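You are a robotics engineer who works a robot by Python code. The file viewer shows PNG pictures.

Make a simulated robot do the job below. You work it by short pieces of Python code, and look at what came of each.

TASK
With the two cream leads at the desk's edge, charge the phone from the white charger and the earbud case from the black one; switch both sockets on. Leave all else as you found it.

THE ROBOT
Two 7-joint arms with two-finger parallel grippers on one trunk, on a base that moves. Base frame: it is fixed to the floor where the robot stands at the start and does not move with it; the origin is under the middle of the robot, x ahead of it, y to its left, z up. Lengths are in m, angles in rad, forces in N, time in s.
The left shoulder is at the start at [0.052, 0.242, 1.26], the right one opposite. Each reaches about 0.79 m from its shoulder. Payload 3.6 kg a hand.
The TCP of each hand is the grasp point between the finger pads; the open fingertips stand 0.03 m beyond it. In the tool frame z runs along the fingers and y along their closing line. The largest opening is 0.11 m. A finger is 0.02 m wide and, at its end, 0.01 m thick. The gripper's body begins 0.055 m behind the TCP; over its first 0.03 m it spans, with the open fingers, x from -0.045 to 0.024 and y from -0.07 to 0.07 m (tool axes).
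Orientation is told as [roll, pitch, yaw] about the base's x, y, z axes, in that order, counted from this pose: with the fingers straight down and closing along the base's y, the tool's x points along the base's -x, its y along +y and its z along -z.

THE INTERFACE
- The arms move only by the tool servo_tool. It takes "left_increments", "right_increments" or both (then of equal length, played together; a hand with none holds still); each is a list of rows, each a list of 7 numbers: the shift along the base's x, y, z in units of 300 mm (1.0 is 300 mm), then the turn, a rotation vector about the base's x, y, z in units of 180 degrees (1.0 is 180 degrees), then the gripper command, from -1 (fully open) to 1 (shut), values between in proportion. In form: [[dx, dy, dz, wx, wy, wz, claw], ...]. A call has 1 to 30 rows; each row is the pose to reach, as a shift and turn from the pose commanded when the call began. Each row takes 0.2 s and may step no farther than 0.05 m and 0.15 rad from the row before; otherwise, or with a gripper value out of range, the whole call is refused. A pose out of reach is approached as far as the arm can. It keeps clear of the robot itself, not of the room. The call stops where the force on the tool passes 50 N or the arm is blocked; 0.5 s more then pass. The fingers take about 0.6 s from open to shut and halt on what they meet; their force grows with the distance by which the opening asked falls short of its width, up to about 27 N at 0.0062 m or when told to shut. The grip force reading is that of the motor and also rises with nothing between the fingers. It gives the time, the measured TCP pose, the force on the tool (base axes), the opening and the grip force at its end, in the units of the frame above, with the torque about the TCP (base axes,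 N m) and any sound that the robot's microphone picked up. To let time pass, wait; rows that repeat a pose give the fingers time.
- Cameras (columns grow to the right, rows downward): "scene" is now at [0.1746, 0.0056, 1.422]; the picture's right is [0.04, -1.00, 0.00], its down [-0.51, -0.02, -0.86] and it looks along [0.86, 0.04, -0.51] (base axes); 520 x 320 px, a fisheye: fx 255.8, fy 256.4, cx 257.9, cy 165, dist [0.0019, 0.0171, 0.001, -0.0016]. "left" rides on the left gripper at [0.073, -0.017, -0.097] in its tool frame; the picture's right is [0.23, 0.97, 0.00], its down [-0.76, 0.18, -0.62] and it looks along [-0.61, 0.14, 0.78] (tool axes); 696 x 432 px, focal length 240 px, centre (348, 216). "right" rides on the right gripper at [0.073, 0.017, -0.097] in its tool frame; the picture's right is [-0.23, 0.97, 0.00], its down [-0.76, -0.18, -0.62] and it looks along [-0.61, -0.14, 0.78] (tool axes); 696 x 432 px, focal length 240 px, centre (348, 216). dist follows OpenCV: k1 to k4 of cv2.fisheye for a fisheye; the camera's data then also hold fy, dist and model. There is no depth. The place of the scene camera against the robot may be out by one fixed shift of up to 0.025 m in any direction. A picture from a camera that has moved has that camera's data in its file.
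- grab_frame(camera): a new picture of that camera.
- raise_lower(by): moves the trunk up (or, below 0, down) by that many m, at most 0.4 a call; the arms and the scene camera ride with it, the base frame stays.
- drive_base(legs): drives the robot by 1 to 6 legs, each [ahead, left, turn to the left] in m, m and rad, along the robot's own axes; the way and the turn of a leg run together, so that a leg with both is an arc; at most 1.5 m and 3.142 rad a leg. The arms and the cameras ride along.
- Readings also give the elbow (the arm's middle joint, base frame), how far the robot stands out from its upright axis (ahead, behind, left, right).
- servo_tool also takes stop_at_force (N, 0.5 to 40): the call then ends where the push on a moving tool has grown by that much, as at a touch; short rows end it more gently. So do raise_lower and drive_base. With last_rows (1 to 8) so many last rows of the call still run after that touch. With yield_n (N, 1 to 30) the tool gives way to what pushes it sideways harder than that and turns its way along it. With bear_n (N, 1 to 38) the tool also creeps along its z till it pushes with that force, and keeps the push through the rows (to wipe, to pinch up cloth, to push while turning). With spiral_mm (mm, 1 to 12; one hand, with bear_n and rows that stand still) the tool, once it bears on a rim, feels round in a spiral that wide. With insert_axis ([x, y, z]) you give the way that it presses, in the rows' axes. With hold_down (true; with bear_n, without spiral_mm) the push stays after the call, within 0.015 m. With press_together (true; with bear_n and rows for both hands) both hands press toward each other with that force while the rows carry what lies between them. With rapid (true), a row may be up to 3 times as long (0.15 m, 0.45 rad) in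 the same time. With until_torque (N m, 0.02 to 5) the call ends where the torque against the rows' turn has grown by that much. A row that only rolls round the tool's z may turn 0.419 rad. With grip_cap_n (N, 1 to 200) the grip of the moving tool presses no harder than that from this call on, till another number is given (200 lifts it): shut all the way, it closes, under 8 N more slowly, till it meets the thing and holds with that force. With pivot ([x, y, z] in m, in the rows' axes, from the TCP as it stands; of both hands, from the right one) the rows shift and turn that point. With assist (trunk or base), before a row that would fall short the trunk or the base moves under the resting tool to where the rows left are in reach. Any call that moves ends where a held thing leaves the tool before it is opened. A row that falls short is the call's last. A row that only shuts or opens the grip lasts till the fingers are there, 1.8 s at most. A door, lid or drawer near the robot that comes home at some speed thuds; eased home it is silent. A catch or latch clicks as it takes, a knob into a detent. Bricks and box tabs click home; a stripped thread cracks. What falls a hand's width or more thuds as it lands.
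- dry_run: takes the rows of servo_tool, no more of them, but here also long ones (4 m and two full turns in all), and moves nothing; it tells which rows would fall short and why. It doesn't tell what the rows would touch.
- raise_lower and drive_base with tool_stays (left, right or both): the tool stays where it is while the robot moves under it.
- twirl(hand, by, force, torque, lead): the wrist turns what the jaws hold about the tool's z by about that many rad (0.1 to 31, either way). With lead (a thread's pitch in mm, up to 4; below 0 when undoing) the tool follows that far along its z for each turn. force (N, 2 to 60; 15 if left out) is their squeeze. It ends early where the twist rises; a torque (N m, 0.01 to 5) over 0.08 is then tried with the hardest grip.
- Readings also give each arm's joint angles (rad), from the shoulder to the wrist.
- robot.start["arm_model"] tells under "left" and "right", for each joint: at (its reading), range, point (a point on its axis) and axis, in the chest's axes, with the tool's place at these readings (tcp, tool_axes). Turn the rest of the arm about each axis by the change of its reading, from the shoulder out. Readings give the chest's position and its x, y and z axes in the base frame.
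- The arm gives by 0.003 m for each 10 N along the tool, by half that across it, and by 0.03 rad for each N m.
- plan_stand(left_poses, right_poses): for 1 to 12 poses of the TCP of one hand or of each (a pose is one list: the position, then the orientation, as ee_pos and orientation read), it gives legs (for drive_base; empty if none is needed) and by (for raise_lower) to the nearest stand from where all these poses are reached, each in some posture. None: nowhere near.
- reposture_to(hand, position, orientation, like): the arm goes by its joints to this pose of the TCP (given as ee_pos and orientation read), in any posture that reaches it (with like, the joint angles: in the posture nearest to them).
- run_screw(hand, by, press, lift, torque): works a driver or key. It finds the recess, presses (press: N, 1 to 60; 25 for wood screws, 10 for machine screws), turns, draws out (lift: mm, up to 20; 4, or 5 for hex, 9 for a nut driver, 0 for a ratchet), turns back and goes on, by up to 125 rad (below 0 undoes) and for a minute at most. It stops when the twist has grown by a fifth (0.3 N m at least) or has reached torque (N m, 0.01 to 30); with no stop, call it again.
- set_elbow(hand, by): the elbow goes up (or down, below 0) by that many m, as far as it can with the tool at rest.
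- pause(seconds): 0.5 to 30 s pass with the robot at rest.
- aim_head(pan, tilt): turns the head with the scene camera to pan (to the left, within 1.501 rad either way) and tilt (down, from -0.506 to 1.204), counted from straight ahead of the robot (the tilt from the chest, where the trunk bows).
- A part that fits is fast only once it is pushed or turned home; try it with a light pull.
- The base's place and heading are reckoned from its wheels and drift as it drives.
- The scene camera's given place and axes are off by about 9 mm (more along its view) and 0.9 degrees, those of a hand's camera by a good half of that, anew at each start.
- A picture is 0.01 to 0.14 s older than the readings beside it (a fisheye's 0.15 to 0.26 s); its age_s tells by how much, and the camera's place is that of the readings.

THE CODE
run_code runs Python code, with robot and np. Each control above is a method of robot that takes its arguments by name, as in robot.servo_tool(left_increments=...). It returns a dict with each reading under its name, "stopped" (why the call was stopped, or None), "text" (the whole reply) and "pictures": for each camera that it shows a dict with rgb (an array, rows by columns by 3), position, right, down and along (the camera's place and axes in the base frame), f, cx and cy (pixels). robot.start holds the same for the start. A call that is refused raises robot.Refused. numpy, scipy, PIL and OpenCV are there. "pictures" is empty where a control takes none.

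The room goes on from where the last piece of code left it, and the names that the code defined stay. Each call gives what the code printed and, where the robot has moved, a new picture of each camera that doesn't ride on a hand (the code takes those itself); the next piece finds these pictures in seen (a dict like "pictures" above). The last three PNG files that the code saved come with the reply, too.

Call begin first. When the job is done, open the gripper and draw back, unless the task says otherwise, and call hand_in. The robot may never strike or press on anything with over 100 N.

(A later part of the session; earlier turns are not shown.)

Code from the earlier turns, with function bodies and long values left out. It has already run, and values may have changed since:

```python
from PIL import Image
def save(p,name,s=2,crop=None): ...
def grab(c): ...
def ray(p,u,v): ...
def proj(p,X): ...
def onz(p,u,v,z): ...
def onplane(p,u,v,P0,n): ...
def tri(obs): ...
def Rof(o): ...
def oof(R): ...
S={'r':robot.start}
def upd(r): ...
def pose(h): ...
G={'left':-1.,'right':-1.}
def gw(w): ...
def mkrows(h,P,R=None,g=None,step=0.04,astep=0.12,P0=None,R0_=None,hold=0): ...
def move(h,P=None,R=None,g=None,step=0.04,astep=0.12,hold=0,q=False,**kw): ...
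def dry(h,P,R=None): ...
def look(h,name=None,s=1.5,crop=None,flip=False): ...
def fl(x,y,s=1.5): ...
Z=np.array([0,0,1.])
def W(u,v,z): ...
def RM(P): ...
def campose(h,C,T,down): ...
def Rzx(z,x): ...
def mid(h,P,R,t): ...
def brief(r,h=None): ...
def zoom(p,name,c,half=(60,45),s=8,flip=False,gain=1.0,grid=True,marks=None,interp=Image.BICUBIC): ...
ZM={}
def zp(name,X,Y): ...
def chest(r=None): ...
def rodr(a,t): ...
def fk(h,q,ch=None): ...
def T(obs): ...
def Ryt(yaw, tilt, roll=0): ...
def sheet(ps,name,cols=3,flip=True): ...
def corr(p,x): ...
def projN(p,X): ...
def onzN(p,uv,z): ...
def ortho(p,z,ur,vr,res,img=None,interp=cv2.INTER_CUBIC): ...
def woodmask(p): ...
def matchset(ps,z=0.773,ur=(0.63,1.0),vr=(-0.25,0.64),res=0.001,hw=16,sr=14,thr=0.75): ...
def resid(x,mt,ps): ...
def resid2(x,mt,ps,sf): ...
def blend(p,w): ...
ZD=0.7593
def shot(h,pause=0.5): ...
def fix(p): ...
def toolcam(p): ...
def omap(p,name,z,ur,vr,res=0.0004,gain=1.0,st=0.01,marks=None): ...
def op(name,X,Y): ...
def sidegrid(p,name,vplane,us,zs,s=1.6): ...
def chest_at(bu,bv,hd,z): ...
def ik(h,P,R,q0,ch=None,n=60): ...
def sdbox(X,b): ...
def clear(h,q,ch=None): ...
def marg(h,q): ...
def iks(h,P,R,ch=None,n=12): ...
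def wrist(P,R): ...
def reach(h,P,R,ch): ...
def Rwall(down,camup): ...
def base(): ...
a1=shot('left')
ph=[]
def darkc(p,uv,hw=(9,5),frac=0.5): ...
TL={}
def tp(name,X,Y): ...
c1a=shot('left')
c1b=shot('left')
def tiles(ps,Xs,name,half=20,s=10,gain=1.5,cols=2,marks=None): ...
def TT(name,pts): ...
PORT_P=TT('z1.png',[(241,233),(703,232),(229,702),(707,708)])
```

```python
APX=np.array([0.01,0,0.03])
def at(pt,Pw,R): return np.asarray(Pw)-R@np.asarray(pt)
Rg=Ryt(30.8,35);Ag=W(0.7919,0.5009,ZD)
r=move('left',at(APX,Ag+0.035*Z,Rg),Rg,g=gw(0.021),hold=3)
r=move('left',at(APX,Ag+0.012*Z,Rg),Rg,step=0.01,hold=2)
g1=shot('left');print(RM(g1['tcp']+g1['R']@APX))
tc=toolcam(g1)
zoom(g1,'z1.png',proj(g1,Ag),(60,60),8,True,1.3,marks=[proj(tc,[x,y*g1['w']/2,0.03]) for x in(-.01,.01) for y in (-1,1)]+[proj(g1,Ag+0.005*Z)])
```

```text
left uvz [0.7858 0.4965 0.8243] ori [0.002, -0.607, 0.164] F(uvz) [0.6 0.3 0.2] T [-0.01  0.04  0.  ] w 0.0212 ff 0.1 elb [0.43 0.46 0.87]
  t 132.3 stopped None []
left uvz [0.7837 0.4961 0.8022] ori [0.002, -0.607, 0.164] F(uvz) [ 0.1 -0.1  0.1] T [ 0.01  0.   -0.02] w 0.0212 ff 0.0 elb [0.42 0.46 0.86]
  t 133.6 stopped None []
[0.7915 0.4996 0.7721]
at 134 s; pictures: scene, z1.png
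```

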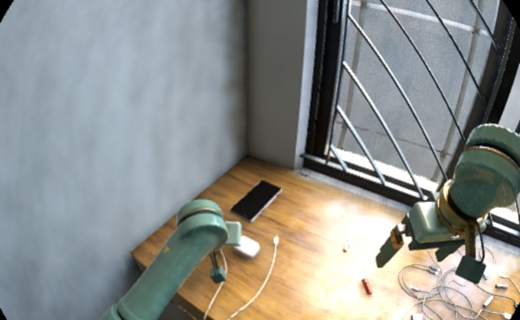

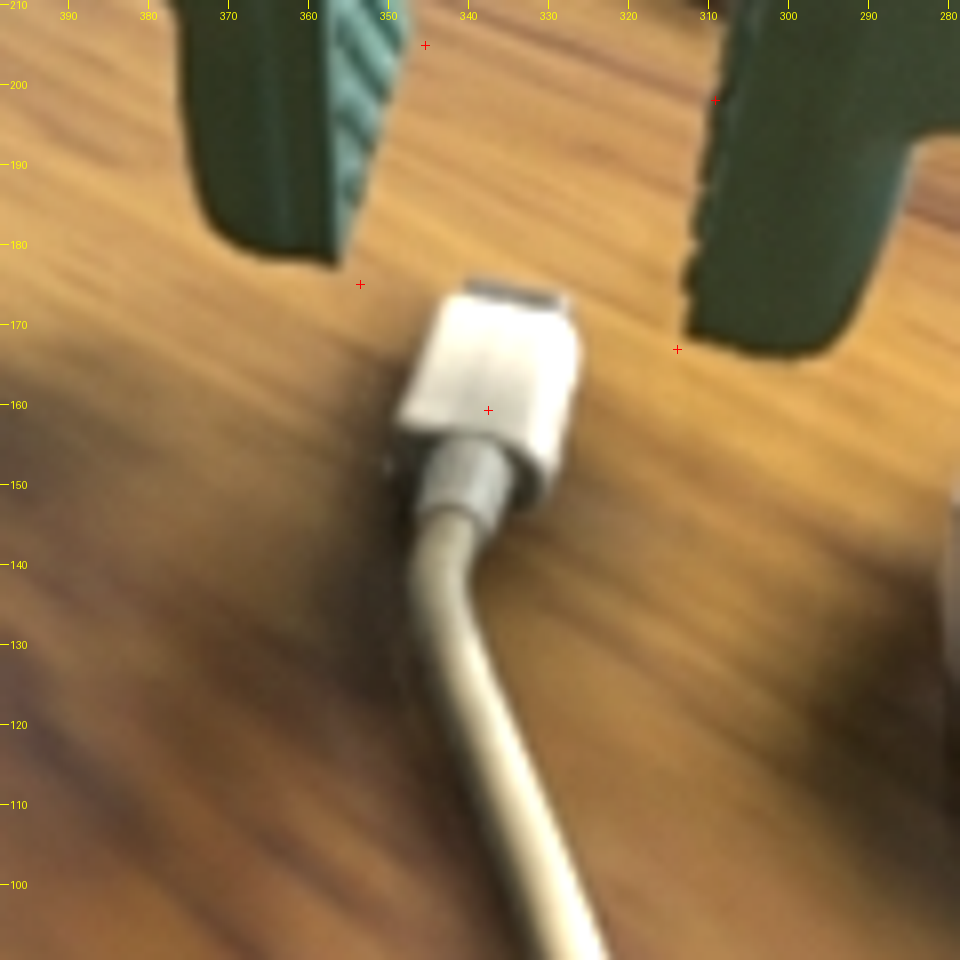

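```python
def rel(h,d=(0,0,0),w=(0,0,0),n=None,g=None,hold=0,q=False,step=0.01,**kw):
    d=np.asarray(d,float);w=np.asarray(w,float)
    if g is not None:G[h]=g
    n=n or max(1,int(np.ceil(max(np.linalg.norm(d)/step,np.linalg.norm(w)/0.1))))
    rows=[[float(x) for x in list(d*(i/n)/0.3)+list(w*(i/n)/np.pi)+[G[h]]] for i in range(1,n+1)];rows+=[rows[-1]]*hold
    r=upd(robot.servo_tool(**{h+'_increments':rows},**kw))
    if not q: brief(r,h)
    return r
def pt(h,x): 
    p,R=pose(h);return RM(p+R@np.asarray(x))
r=rel('left',W(0,0.0006,-0.008))
r=rel('left',W(0,0,-0.009),n=18,stop_at_force=3);print(pt('left',APX))
r=upd(robot.pause(seconds=0.6));brief(r,'left');print(pt('left',APX))
```

```text
left uvz [0.7846 0.4965 0.7941] ori [0.002, -0.607, 0.164] F(uvz) [-0.1  0.3 -0.7] T [-0.02 -0.02  0.02] w 0.0212 ff 0.0 elb [0.41 0.46 0.86]
  t 134.7 stopped None []
left uvz [0.7831 0.4954 0.7898] ori [-0.001, -0.611, 0.167] F(uvz) [-0.4  0.4  0. ] T [0.   0.02 0.01] w 0.0212 ff 0.0 elb [0.41 0.46 0.86]
  t 137.6 stopped stopped in row 12 (left hand): the force on the tool changed by as much as was asked; the commanded pose now lies on the row's line, as far along as the tool got ["stopped in row 12 (left hand): the force on the tool changed by as much as was asked; the commanded pose now lies on the row's line, as far along as the tool got"]
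[0.7909 0.5    0.7595]
left uvz [0.7829 0.4959 0.7896] ori [-0.001, -0.611, 0.167] F(uvz) [-0.5 -0.6  0.3] T [-0.03 -0.04  0.02] w 0.0217 ff 0.4 elb [0.41 0.46 0.86]
  t 138.2 stopped None []
[0.7907 0.5005 0.7593]
at 138 s; pictures: scene
```

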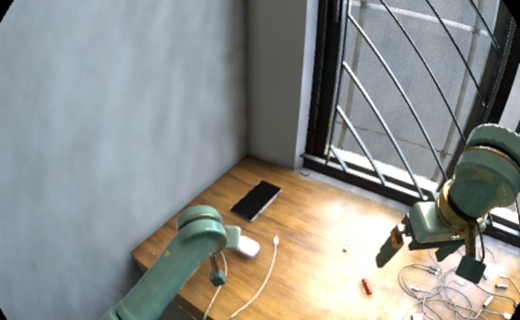

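```python
r=rel('left',W(0.0006,0.0003,0.0005),hold=1)
g2=shot('left')
for w_ in (0.017,0.013,0.009):
    r=rel('left',g=gw(w_),hold=1,q=True)
r=rel('left',g=1,hold=3)
g3=shot('left')
tiles([g2,g3],Ag+0.005*Z,'z1.png',40,7,1.5)
```

```text
left uvz [0.7831 0.4979 0.7915] ori [0.001, -0.611, 0.167] F(uvz) [ 0.6  0.1 -0.4] T [0.03 0.06 0.03] w 0.0212 ff 0.1 elb [0.41 0.46 0.86]
  t 138.9 stopped None []
left uvz [0.7843 0.497  0.7916] ori [0.002, -0.608, 0.164] F(uvz) [0.1 0.5 0.5] T [-0.05 -0.01 -0.02] w 0.0097 ff 24.8 elb [0.42 0.46 0.86]
  t 142.7 stopped None []
at 143 s; pictures: scene, z1.png
```

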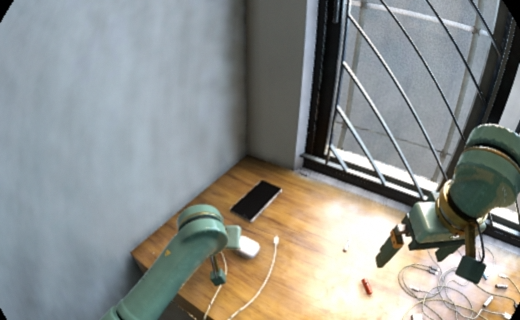

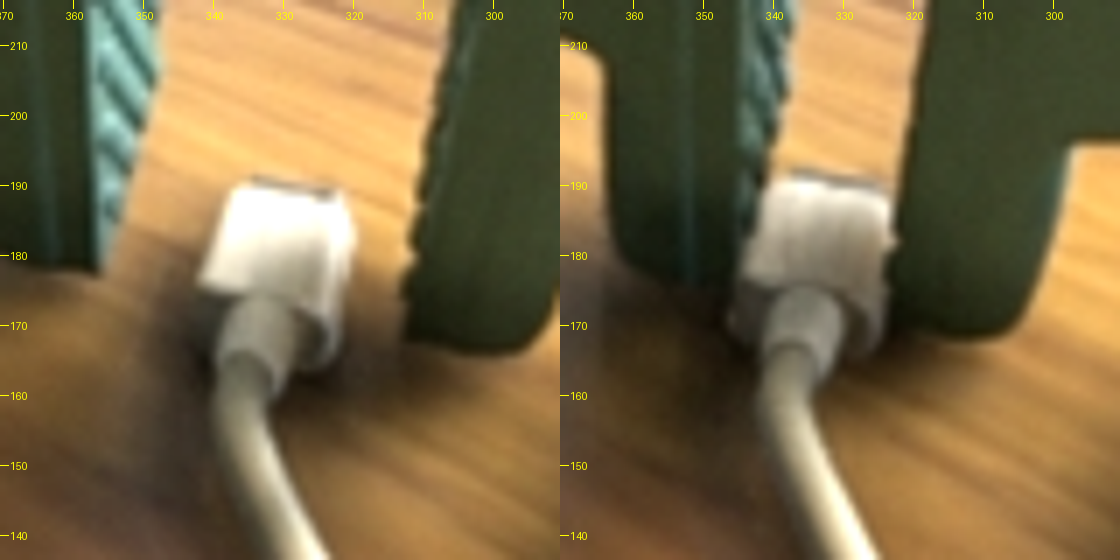

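```python
def fwdup(tilt):
    t=np.radians(tilt);return np.array([-np.cos(t),0,np.sin(t)]),np.array([-np.sin(t),0,-np.cos(t)])
FW,UP=fwdup(35);TIP=APX+0.0202*FW+0.0019*UP
r=rel('left',W(0,0,0.012),step=0.003)
Rp=Ryt(-2.1,35);dP=Rp@FW;PP=W(*PORT_P[0])
r=move('left',at(TIP,PP-0.025*dP+0.008*Z,Rp),Rp,step=0.008,astep=0.06,hold=1)
g4=shot('left');zoom(g4,'z1.png',proj(g4,PP-0.02*dP),(60,60),8,True,1.5,marks=[proj(g4,PP),proj(toolcam(g4),TIP)])
print(S['r']['right_joint angles'])
for yaw,tilt in [(70,45),(85,50),(60,45)]:
    dry('right',W(0.88,0.47,0.83),Ryt(yaw,tilt))
```

```text
left uvz [0.7834 0.4988 0.803 ] ori [0.002, -0.608, 0.164] F(uvz) [ 0.   0.8 -0.6] T [0.01 0.03 0.  ] w 0.0097 ff 25.0 elb [0.42 0.46 0.86]
  t 144.3 stopped None []
left uvz [0.835  0.5184 0.8006] ori [0.001, -0.617, -0.41] F(uvz) [0.5 0.9 0.4] T [ 0.02  0.04 -0.01] w 0.0097 ff 24.9 elb [0.44 0.52 0.9 ]
  t 146.6 stopped None []
[2.386, 0.979, -2.206, 2.307, -1.967, 1.443, -2.318]
every row is in reach
every row is in reach
every row is in reach
at 147 s; pictures: scene, z1.png
```

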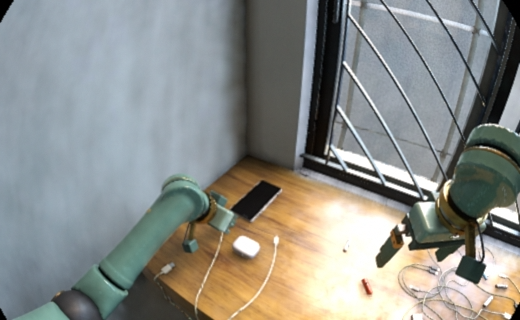

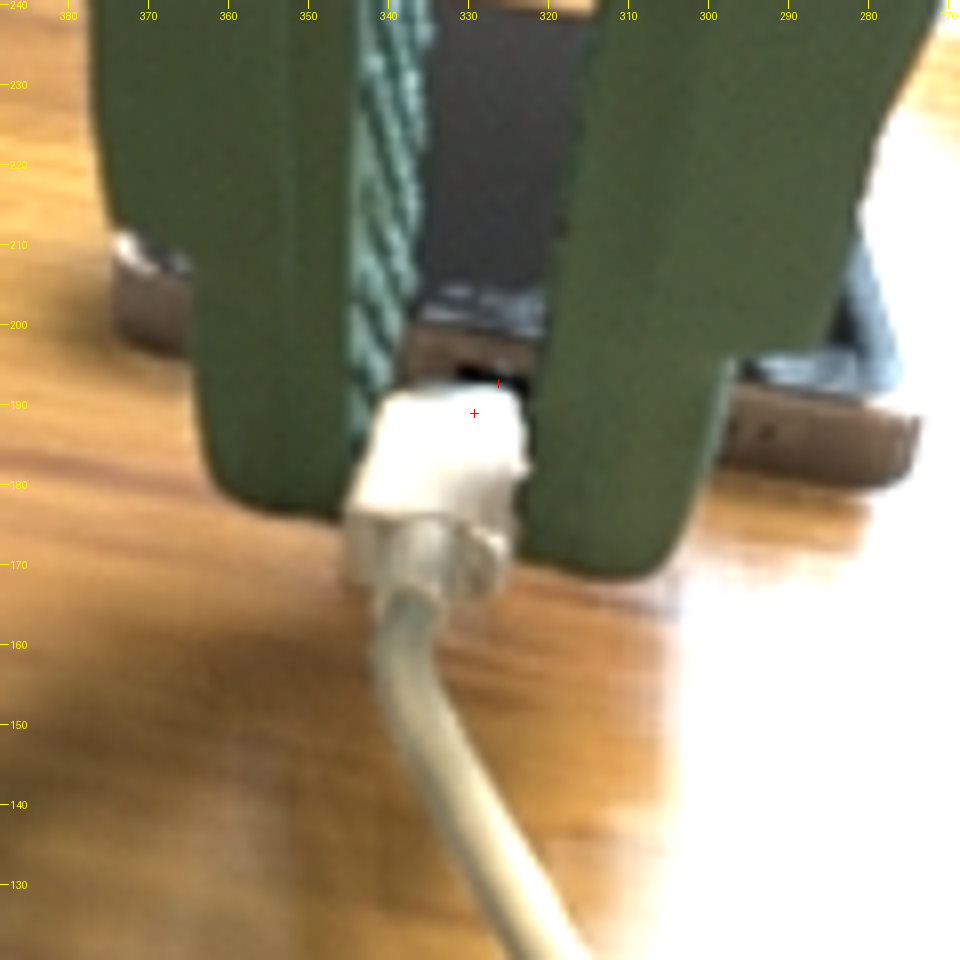

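```python
tiles([toolcam(g3),toolcam(g4)],TIP-0.012*FW,'z1.png',22,13,1.0)
r=move('right',W(0.88,0.25,0.92),Ryt(70,30))
r=move('right',W(0.915,0.42,0.83),Ryt(100,45),g=gw(0.06),step=0.03)
s1=shot('right');save(dict(rgb=s1['rgb'][::-1,::-1]),'right.png',1.5)
zoom(s1,'z2.png',proj(s1,PP-0.025*dP),(45,30),12,True,1.2)
```

```text
right uvz [0.8779 0.2491 0.9202] ori [-0.005, -0.516, 0.846] F(uvz) [-0.8  0.3  0.3] T [-0.03  0.01 -0.01] w 0.1099 ff 0.0 elb [ 0.83 -0.11  1.19]
  t 149.3 stopped None []
right uvz [0.8906 0.31   0.8875] ori [0.023, -0.619, 1.024] F(uvz) [-0.   0.1 -0.3] T [0.03 0.01 0.03] w 0.0598 ff 0.1 elb [ 0.83 -0.04  1.2 ]
  t 150.8 stopped None ['right hand out of reach, approached as far as the arm can: row 3 (row 3: joint 7 at its end (1 is at the shoulder); short by 0.015 m and 0.035 rad)']
at 151 s; pictures: scene, z1.png, right.png, z2.png
```

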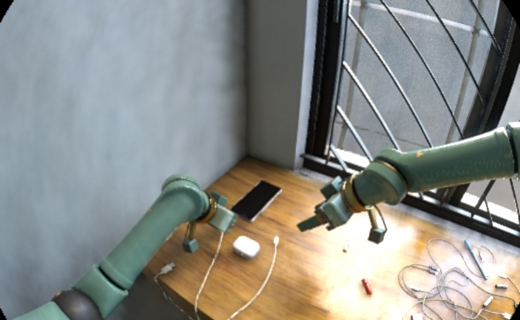

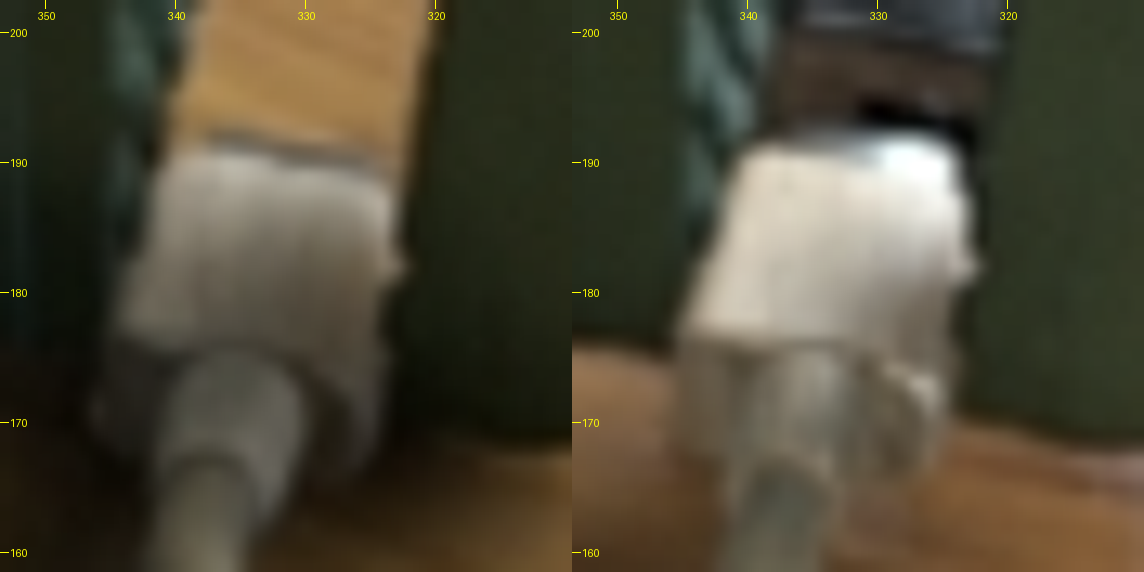

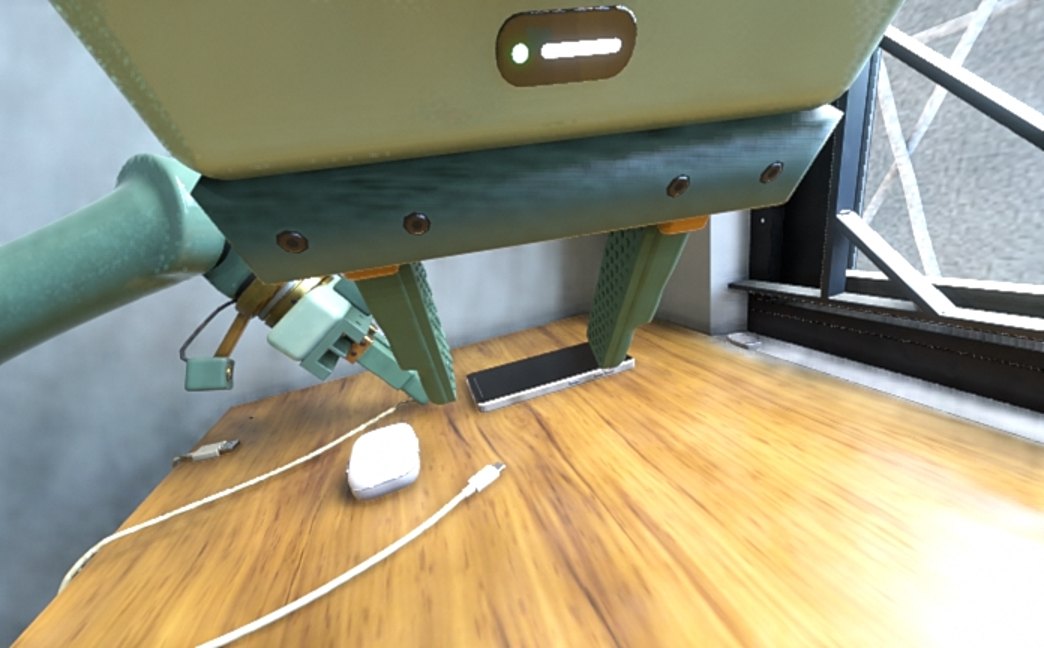

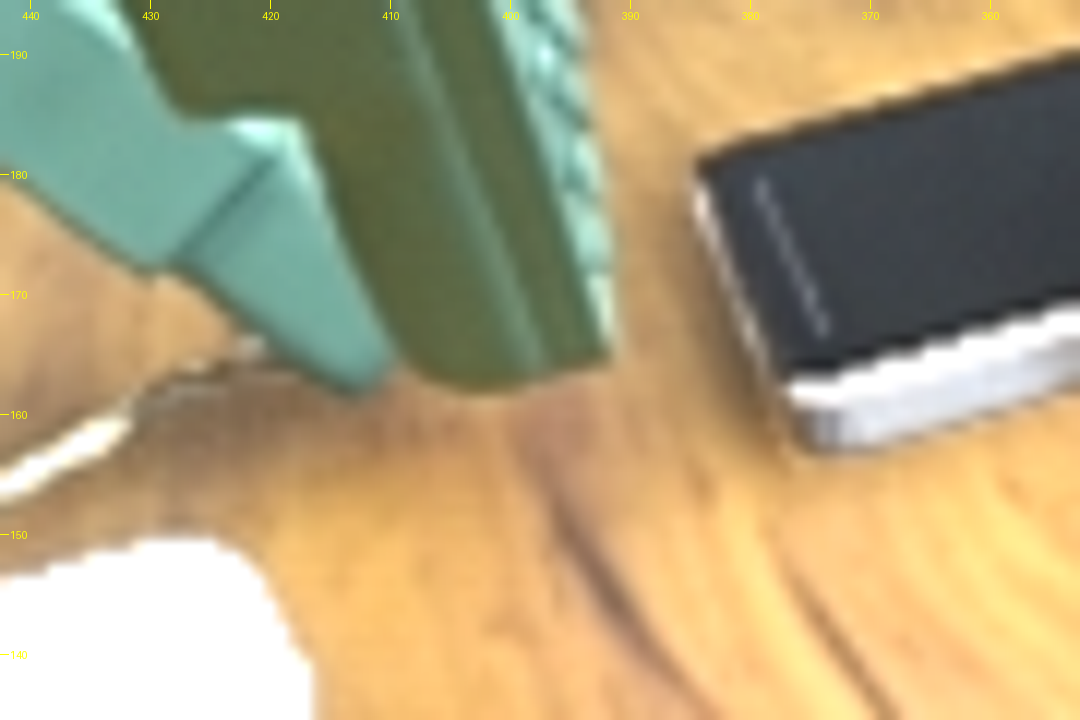

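```python
print(S['r']['right_joint angles'])
r=upd(robot.set_elbow(hand='right',by=-0.2)); brief(r,'right'); print(r['right_joint angles'])
for P,R in [(W(0.90,0.42,0.83),Ryt(95,45)),(W(0.96,0.49,0.80),Ryt(75,45)),(W(0.95,0.49,0.80),Ryt(90,50))]:
    dry('right',P,R)
```

```text
[2.075, 0.515, -2.337, 1.702, -1.559, 0.389, -3.03]
right uvz [0.8902 0.3097 0.8873] ori [0.021, -0.615, 1.026] F(uvz) [-0.2  0.  -0.7] T [-0.    0.01  0.01] w 0.0598 ff 0.1 elb [ 0.84 -0.04  1.2 ]
  t 152.3 stopped None ['right hand out of reach, approached as far as the arm can: row 1']
[2.059, 0.527, -2.313, 1.702, -1.583, 0.41, -3.032]
right hand would fall short: row 1, 2 (row 1: joint 7 at its end (1 is at the shoulder); short by 0.06 m and 0.14 rad; another posture of the arm reaches the last pose; with assist the robot looks for a place from which the rows are in reach)
right hand would fall short: row 1, 2, 3 (row 1: joint 7 at its end (1 is at the shoulder); short by 0.019 m and 0.017 rad; the last pose is in reach with the trunk moved by -0.1 m; with assist the robot looks for a place from which the rows are in reach)
right hand would fall short: row 1, 2, 3 (row 1: joint 7 at its end (1 is at the shoulder); short by 0.065 m and 0.105 rad; the last pose is in reach with the trunk moved by -0.1 m; with assist the robot looks for a place from which the rows are in reach)
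at 153 s; pictures: scene
```

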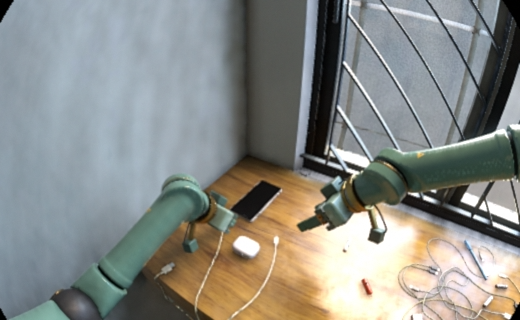

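```python
b=base()
for zt in (1.14,1.06):
    ch=chest_at(*b,zt)
    for nm,P,R in [('view',W(0.90,0.42,0.83),Ryt(95,45)),('phone',W(0.96,0.49,0.795),Ryt(75,45)),('phone2',W(0.95,0.49,0.79),Ryt(90,50)),('case',W(0.818,0.438,0.792),Ryt(180,0))]:
        q=ik('right',P,R,[1.5,0.4,-1.6,1.2,1.2,-0.6,0.1],ch)
        print(zt,nm,round(reach('right',P,R,ch),3),q, None if q is None else (np.round(RM(fk('right',q,ch)[2][3]),2),round(clear('right',q,ch),3)))
```

```text
1.14 view 0.543 [ 1.4448  0.3254 -1.5889  1.0906  1.9761 -0.719  -0.4346] (array([0.81, 0.03, 1.04]), np.float64(0.118))
1.14 phone 0.612 None None
1.14 phone2 0.625 None None
1.14 case 0.593 [ 1.539  -0.2386 -1.8218  0.5659  2.0621 -1.5229 -1.3631] (array([0.72, 0.18, 1.06]), np.float64(0.12))
1.06 view 0.488 [ 1.6718  0.4728 -1.5621  1.45    1.8005 -0.8138 -0.0448] (array([0.86, 0.  , 1.  ]), np.float64(0.118))
1.06 phone 0.555 [ 1.6057  0.1751 -1.5206  0.9936  1.5157 -0.7538  0.2386] (array([0.83, 0.09, 0.97]), np.float64(0.083))
1.06 phone2 0.566 [ 1.5707  0.1835 -1.4908  0.9018  1.9626 -0.7137 -0.4156] (array([0.83, 0.09, 0.97]), np.float64(0.069))
1.06 case 0.546 [ 1.8499 -0.0511 -1.812   1.0742  2.1519 -1.6139 -1.0357] (array([0.8 , 0.16, 1.04]), np.float64(0.12))
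at 153 s; pictures: none, as the robot has not moved
```

```python
r=move('right',W(0.84,0.20,0.94),Ryt(65,35))
r=rel('left',W(0,0,0.01))
r=upd(robot.set_elbow(hand='left',by=-0.03)); brief(r,'left')
r=upd(robot.raise_lower(by=-0.04,tool_stays='both')); brief(r)
if RM(r['left_elbow'])[1]<0.55:
    r=upd(robot.raise_lower(by=-0.04,tool_stays='both')); brief(r)
print(RM(r['chest position']),r['left_joint angles'])
q=ik('right',W(0.84,0.20,0.94),Ryt(65,35),[1.6,0.5,-1.6,1.6,1.5,-0.7,0.1]);print(q,RM(fk('right',q)[2][3]))
```

```text
right uvz [0.8401 0.1984 0.9413] ori [-0.002, -0.618, 0.759] F(uvz) [-0.3 -1.2  0.2] T [-0.02  0.    0.01] w 0.0598 ff 0.1 elb [ 0.81 -0.17  1.2 ]
  t 154.6 stopped None []
left uvz [0.8337 0.5189 0.8095] ori [0.002, -0.615, -0.409] F(uvz) [-0.  -0.8 -0.4] T [0.01 0.   0.01] w 0.0097 ff 24.3 elb [0.44 0.53 0.9 ]
  t 155.5 stopped None []
left uvz [0.8335 0.5192 0.8096] ori [0.003, -0.615, -0.409] F(uvz) [ 0.6  0.2 -0.3] T [-0.04  0.02  0.  ] w 0.0096 ff 25.1 elb [0.44 0.49 0.89]
  t 156.6 stopped None []
left uvz [0.8337 0.5187 0.8099] ori [0.003, -0.615, -0.411] F(uvz) [-0.4 -0.8 -0.2] T [-0.03  0.01  0.01] w 0.0096 ff 24.2 elb [0.46 0.49 0.85]
right uvz [0.84   0.198  0.9416] ori [-0.001, -0.619, 0.753] F(uvz) [-0.2 -0.6  0.6] T [-0.01  0.01 -0.01] w 0.0598 ff 0.1 elb [ 0.81 -0.18  1.18]
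  t 158.0 stopped None []
left uvz [0.8347 0.5199 0.8105] ori [0.003, -0.616, -0.407] F(uvz) [0.  0.8 0. ] T [-0.01 -0.    0.  ] w 0.0096 ff 24.5 elb [0.48 0.5  0.81]
right uvz [0.8406 0.1974 0.9415] ori [-0.001, -0.619, 0.753] F(uvz) [-0.3 -0.2 -0.1] T [0.01 0.03 0.03] w 0.0598 ff 0.1 elb [ 0.81 -0.18  1.15]
  t 159.4 stopped None []
[0.4225 0.1687 1.0614] [0.871, 0.105, -0.354, 1.73, 1.04, -1.974, 0.592]
[ 2.014   1.1021 -1.5858  2.3857  1.6882 -1.3341  1.1154] [ 0.8288 -0.1859  1.0816]
at 159 s; pictures: scene
```

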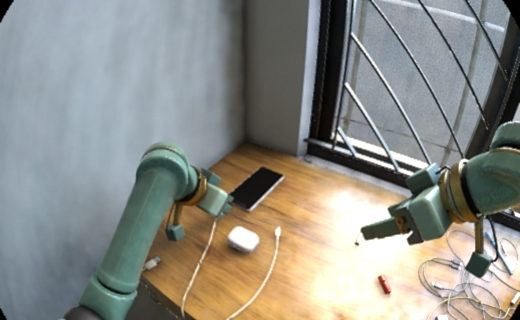

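```python
def repo(h,P,R,like=None):
    kw={} if like is None else dict(like=[float(x) for x in like])
    r=upd(robot.reposture_to(hand=h,position=[float(x) for x in P],orientation=[float(x) for x in oof(R)],**kw));brief(r,h);print(r[h+'_joint angles']);return r
r=repo('right',W(0.84,0.20,0.94),Ryt(65,35),q)
r=move('right',W(0.895,0.42,0.835),Ryt(100,45),g=gw(0.07),step=0.03)
s1=shot('right');save(dict(rgb=s1['rgb'][::-1,::-1]),'right.png',1.5)
Lp,LR=pose('left');tipw=Lp+LR@TIP
zoom(s1,'z2.png',proj(s1,tipw),(45,30),12,True,1.0,marks=[proj(s1,tipw),proj(s1,Lp+LR@APX)])
```

```text
right uvz [0.8413 0.1994 0.9404] ori [0.0, -0.611, 0.757] F(uvz) [ 0.3  0.4 -0.6] T [-0.    0.03  0.04] w 0.0598 ff 0.0 elb [ 0.83 -0.19  1.08]
  t 163.9 stopped None []
[1.962, 1.1, -1.539, 2.379, 1.689, -1.356, 1.114]
right uvz [0.8937 0.4182 0.8344] ori [-0.002, -0.782, 1.373] F(uvz) [0.  0.2 1.4] T [-0.   -0.02  0.  ] w 0.0698 ff 0.1 elb [0.85 0.   0.98]
  t 166.5 stopped None []
at 167 s; pictures: scene, right.png, z2.png
```

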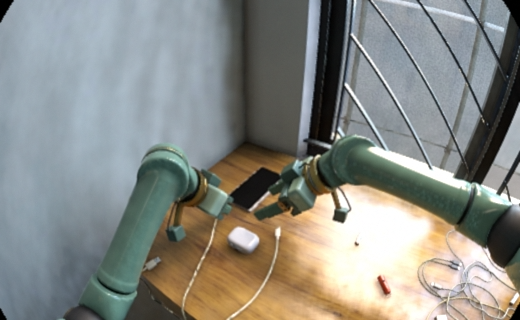

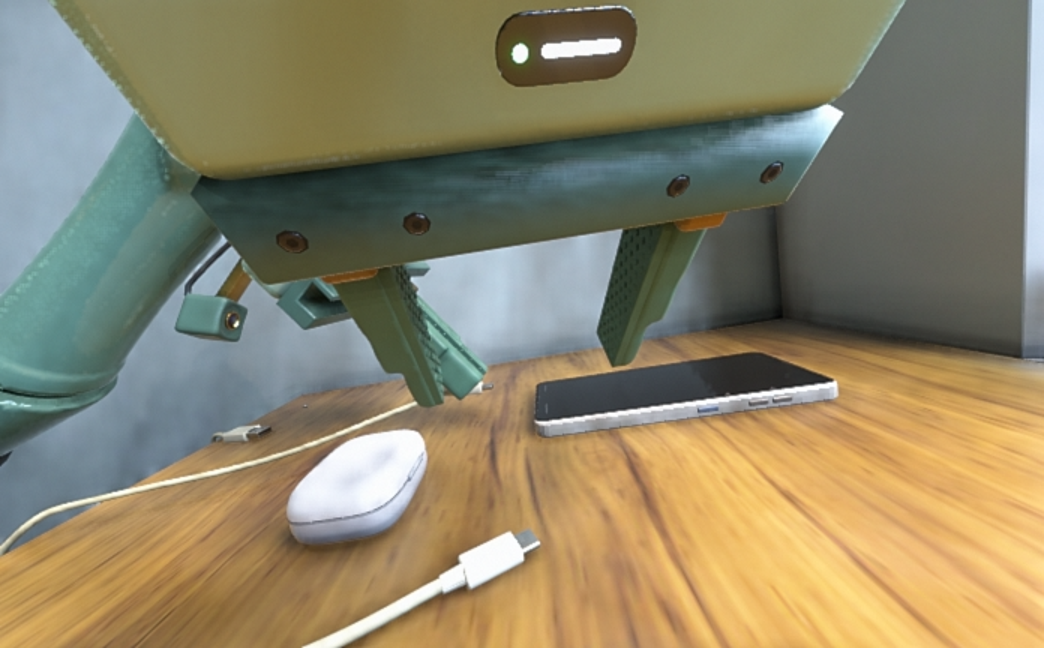

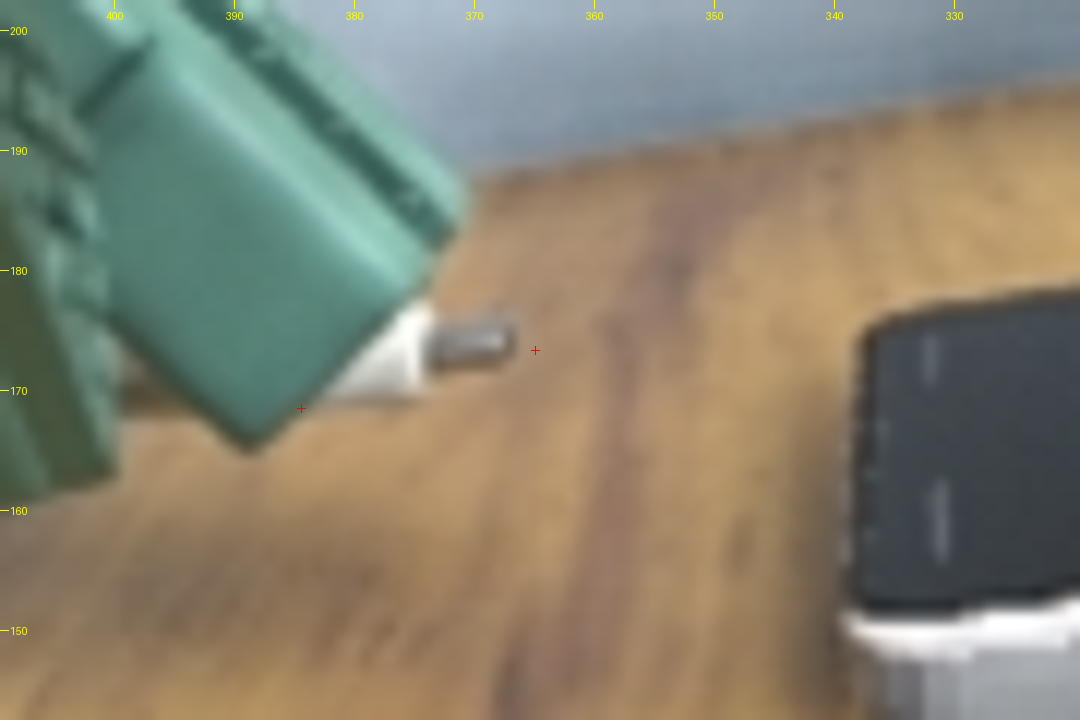

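```python
TIP=APX+0.0195*FW+0.0022*UP
r=move('left',at(TIP,PP-0.012*dP+0.002*Z,Rp),Rp,step=0.006,hold=1)
r=move('left',at(TIP,PP-0.005*dP,Rp),Rp,step=0.003,hold=1)
g5=shot('left');s2=shot('right')
tipw=g5['tcp']+g5['R']@TIP;print(RM(tipw),pt('left',TIP))
tiles([g5,s2],PP-0.003*dP,'z1.png',24,12,1.2,marks=[PP,tipw])
```

```text
left uvz [0.8467 0.5165 0.7942] ori [0.001, -0.615, -0.417] F(uvz) [ 0.1  0.6 -0.3] T [ 0.02 -0.    0.03] w 0.0096 ff 24.5 elb [0.48 0.5  0.82]
  t 169.1 stopped None []
left uvz [0.8581 0.5173 0.7925] ori [-0.009, -0.607, -0.414] F(uvz) [ 0.2 -1.3  0.1] T [-0.03 -0.    0.03] w 0.0096 ff 24.5 elb [0.49 0.5  0.82]
  t 170.2 stopped None []
[0.8863 0.5165 0.7639] [0.8861 0.516  0.7645]
at 171 s; pictures: scene, z1.png
```

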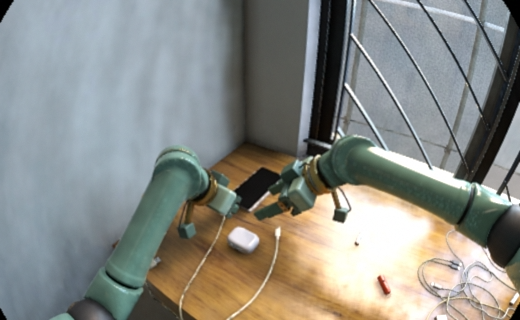

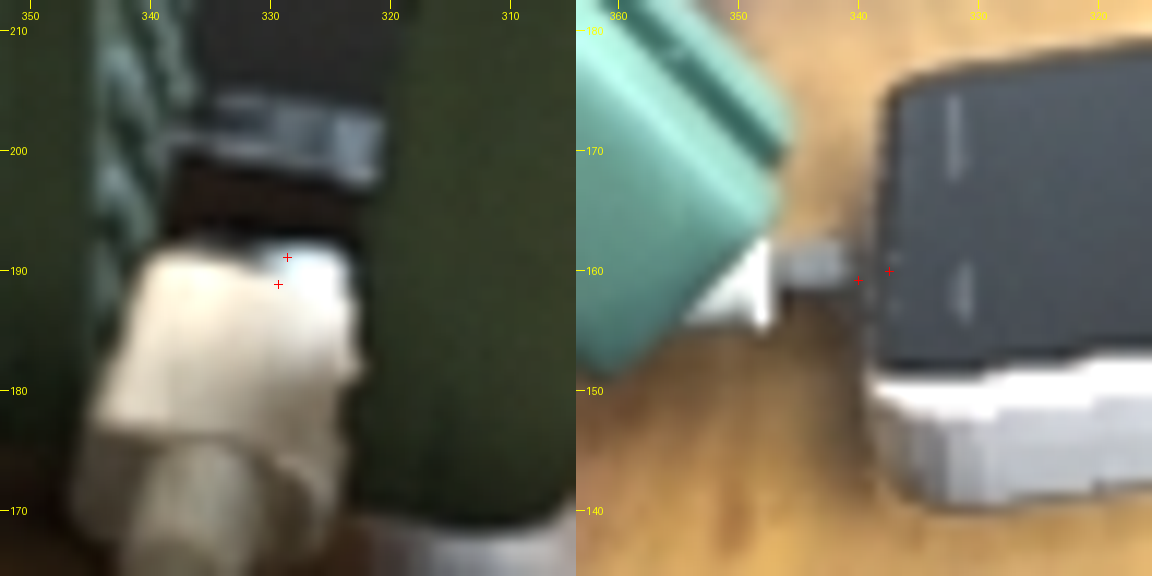

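```python
Rh=Ryt(85,42)
r=move('right',W(0.95,0.43,0.85),Rh,g=gw(0.03),step=0.02)
r=move('right',at(APX,W(0.975,0.510,0.782),Rh),Rh,step=0.02)
r=rel('right',W(0,0,-0.018),n=18,stop_at_force=3);print(pt('right',APX))
s3=shot('right');save(dict(rgb=s3['rgb'][::-1,::-1]),'right.png',1.5)
```

```text
right uvz [0.9501 0.4308 0.8492] ori [0.001, -0.731, 1.111] F(uvz) [ 0.6  0.  -0.2] T [ 0.    0.02 -0.01] w 0.0299 ff 0.0 elb [0.86 0.03 1.01]
  t 172.3 stopped None []
right uvz [0.9739 0.4996 0.8129] ori [0.002, -0.732, 1.112] F(uvz) [-0.9  1.   0.5] T [-0.01 -0.01  0.  ] w 0.0299 ff 0.1 elb [0.82 0.13 0.98]
  t 173.9 stopped None []
right uvz [0.9741 0.4992 0.7974] ori [0.001, -0.737, 1.11] F(uvz) [-0.1  0.6  0.4] T [-0.02  0.03  0.01] w 0.0299 ff 0.2 elb [0.81 0.12 0.98]
  t 177.8 stopped stopped in row 16 (right hand): the force on the tool changed by as much as was asked; the commanded pose now lies on the row's line, as far along as the tool got ["stopped in row 16 (right hand): the force on the tool changed by as much as was asked; the commanded pose now lies on the row's line, as far along as the tool got"]
[0.9752 0.512  0.7685]
at 179 s; pictures: scene, right.png
```

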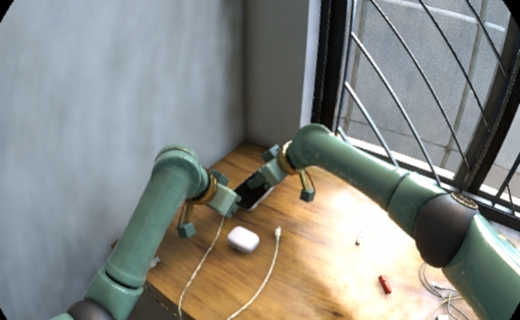

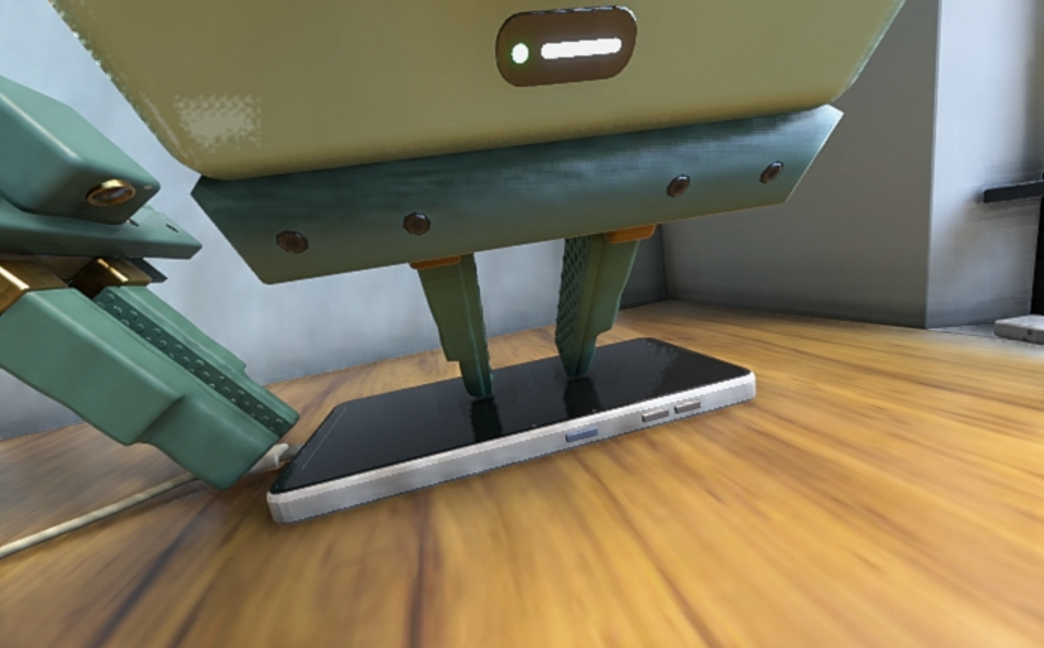

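```python
try:
    r=rel('right',n=6,bear_n=18,insert_axis=[0,0,-1],hold_down=True)
except robot.Refused as e: print('refused',e)
r=upd(robot.pause(seconds=0.6));brief(r)
g6=shot('left');s4=shot('right')
tiles([g6,s4],PP-0.003*dP,'z1.png',30,9,1.2,marks=[PP])
```

```text
right uvz [0.9737 0.4989 0.797 ] ori [-0.002, -0.753, 1.111] F(uvz) [ 0.7 -1.9 17.5] T [0.17 0.1  0.07] w 0.0299 ff 0.0 elb [0.81 0.13 0.97]
  t 180.1 stopped None []
left uvz [0.8569 0.5161 0.7933] ori [-0.008, -0.607, -0.415] F(uvz) [ 0.9 -0.3 -0.5] T [ 0.03  0.01 -0.02] w 0.0096 ff 24.4 elb [0.49 0.5  0.82]
right uvz [0.9737 0.499  0.797 ] ori [-0.001, -0.753, 1.111] F(uvz) [-0.6 -2.6 19.8] T [ 0.22  0.04 -0.04] w 0.0299 ff 0.1 elb [0.81 0.13 0.97]
  t 181.0 stopped None []
at 182 s; pictures: scene, z1.png
```

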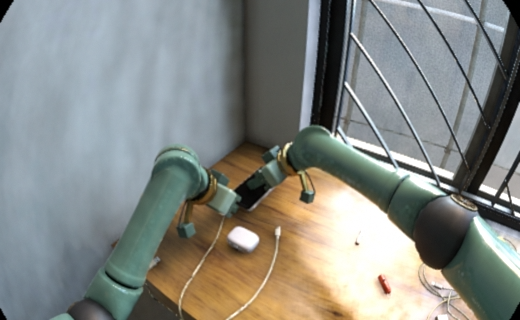

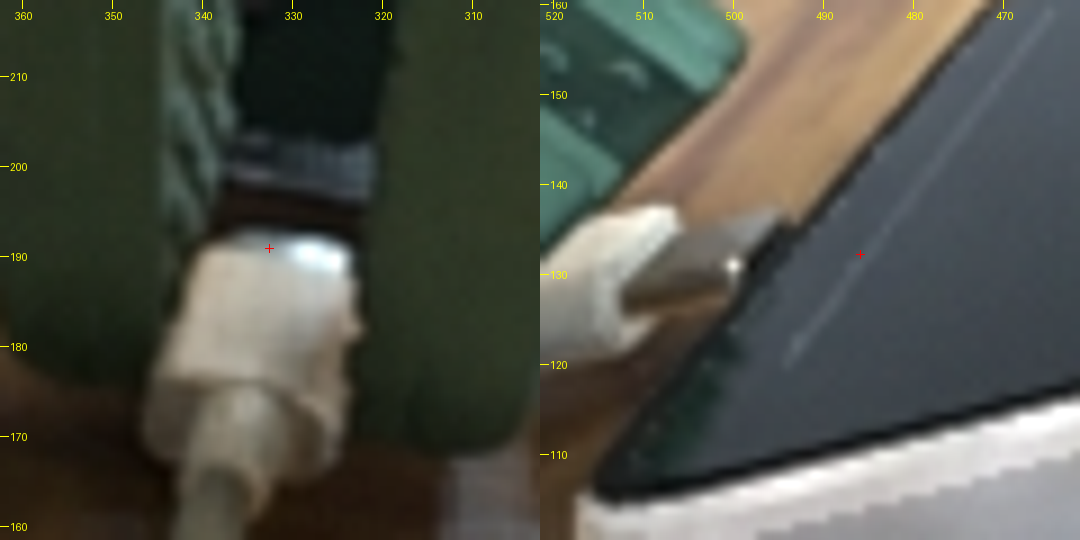

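```python
r=rel('left',dP*0.011,n=22,stop_at_force=5);print(pt('left',TIP))
g7=shot('left');s5=shot('right');brief(S['r']);print(pt('left',TIP))
tiles([g7,s5],PP-0.003*dP,'z1.png',30,9,1.2)
```

```text
left uvz [0.8613 0.5165 0.7922] ori [-0.003, -0.598, -0.416] F(uvz) [-2.3 -1.2 -2.1] T [0.02 0.07 0.01] w 0.0096 ff 24.5 elb [0.49 0.5  0.82]
  t 185.1 stopped stopped in row 13 (left hand): the force on the tool changed by as much as was asked; the commanded pose now lies on the row's line, as far along as the tool got ["stopped in row 13 (left hand): the force on the tool changed by as much as was asked; the commanded pose now lies on the row's line, as far along as the tool got"]
[0.8895 0.5153 0.7637]
left uvz [0.8614 0.5164 0.7922] ori [-0.001, -0.599, -0.415] F(uvz) [-2.4  1.2 -3. ] T [0.03 0.13 0.01] w 0.0096 ff 25.0 elb [0.49 0.5  0.82]
right uvz [0.9737 0.499  0.797 ] ori [-0.004, -0.751, 1.111] F(uvz) [ 0.7 -1.8 18.1] T [ 0.15  0.05 -0.03] w 0.0299 ff 0.0 elb [0.81 0.13 0.97]
  t 186.1 stopped None []
[0.8895 0.5153 0.7638]
at 186 s; pictures: scene, z1.png
```

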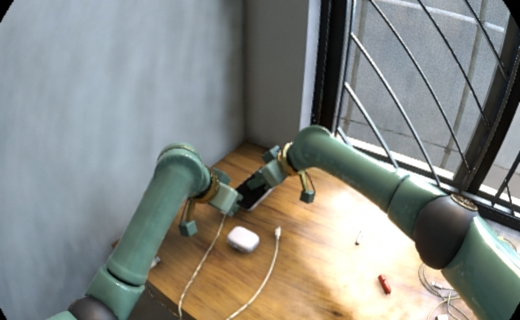

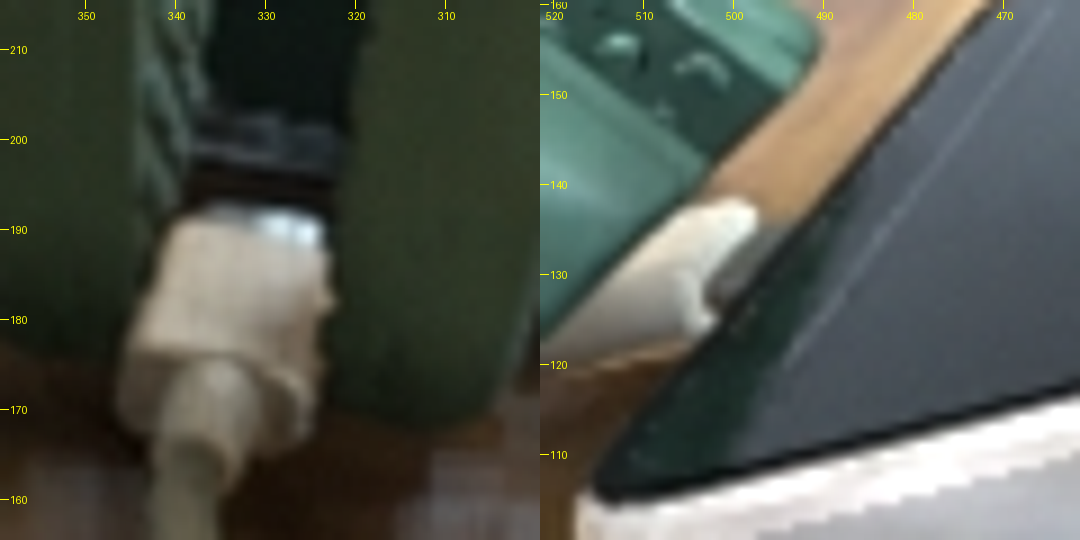

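```python
r=rel('left',n=10,bear_n=14,spiral_mm=2,insert_axis=[float(x) for x in dP]);print(pt('left',TIP))
g8=shot('left');s6=shot('right');brief(S['r']);print(pt('left',TIP))
tiles([g8,s6],PP-0.003*dP,'z1.png',30,9,1.2)
```

```text
left uvz [0.8696 0.5165 0.794 ] ori [-0.014, -0.552, -0.426] F(uvz) [-4.5  0.9 -0.7] T [-0.04  0.07  0.  ] w 0.0096 ff 24.5 elb [0.51 0.5  0.83]
  t 190.5 stopped stopped in row 10 (left hand): it sank and bears again, or is held from two sides; the commanded pose is now the measured one ['the left tool went since the first touch: [0.0089, -0.0033, 0.0009]', 'heard: snap', 'stopped in row 10 (left hand): it sank and bears again, or is held from two sides; the commanded pose is now the measured one']
[0.8964 0.5145 0.7643]
left uvz [0.8696 0.5165 0.794 ] ori [-0.016, -0.552, -0.426] F(uvz) [-2.5 -1.1  1. ] T [-0.04  0.07 -0.01] w 0.0096 ff 24.5 elb [0.51 0.5  0.83]
right uvz [0.9752 0.4989 0.7979] ori [-0.005, -0.753, 1.108] F(uvz) [ 5.2  0.2 17. ] T [ 0.2   0.03 -0.09] w 0.0295 ff 0.1 elb [0.81 0.13 0.97]
  t 191.6 stopped None []
[0.8963 0.5146 0.7643]
at 192 s; pictures: scene, z1.png
```

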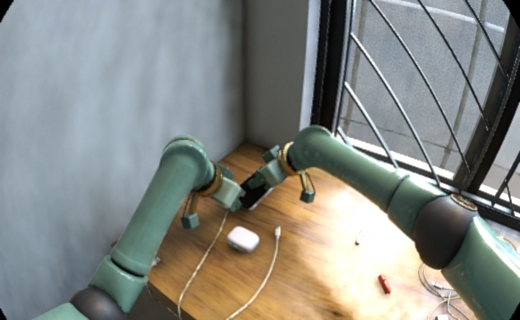

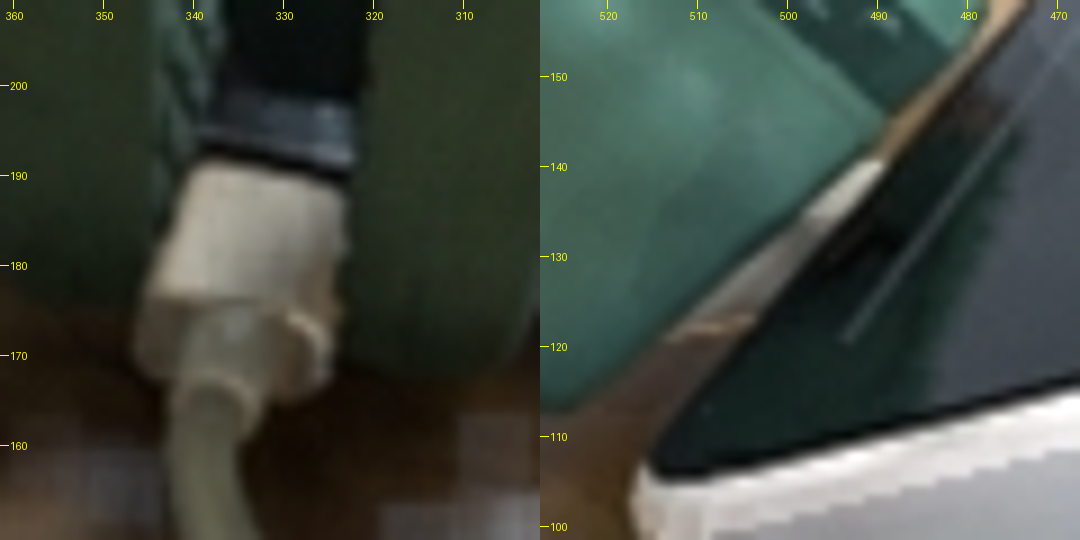

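```python
for k in range(5):
    r=rel('left',-dP*0.0007,hold=3,q=True);F=RM(r['left_wrist_force']);print(k,np.round(F,1),pt('left',TIP),np.round(RM(r['right_wrist_force']),1),[l for l in r['text'].split('\n') if 'heard' in l])
    if F[0]>2.0:break
g9=shot('left');s7=shot('right')
tiles([g9,s7],PP-0.003*dP,'z1.png',30,9,1.2)
```

```text
0 [-4.3  0.1  0.4] [0.8963 0.5146 0.7643] [ 4.2 -1.  18.2] []
1 [-2.5 -1.  -1.2] [0.8964 0.5146 0.7643] [ 3.6  0.  16.4] []
2 [-2.7 -1.4 -1.1] [0.8964 0.5146 0.7643] [ 3.7 -0.3 18.6] []
3 [ 1.7 -1.9  2.5] [0.8963 0.5144 0.7643] [ 4.5 -1.2 18. ] []
4 [ 3.5 -0.5  1.1] [0.8962 0.5145 0.7643] [ 3.7 -0.7 18.4] []
at 197 s; pictures: scene, z1.png
```

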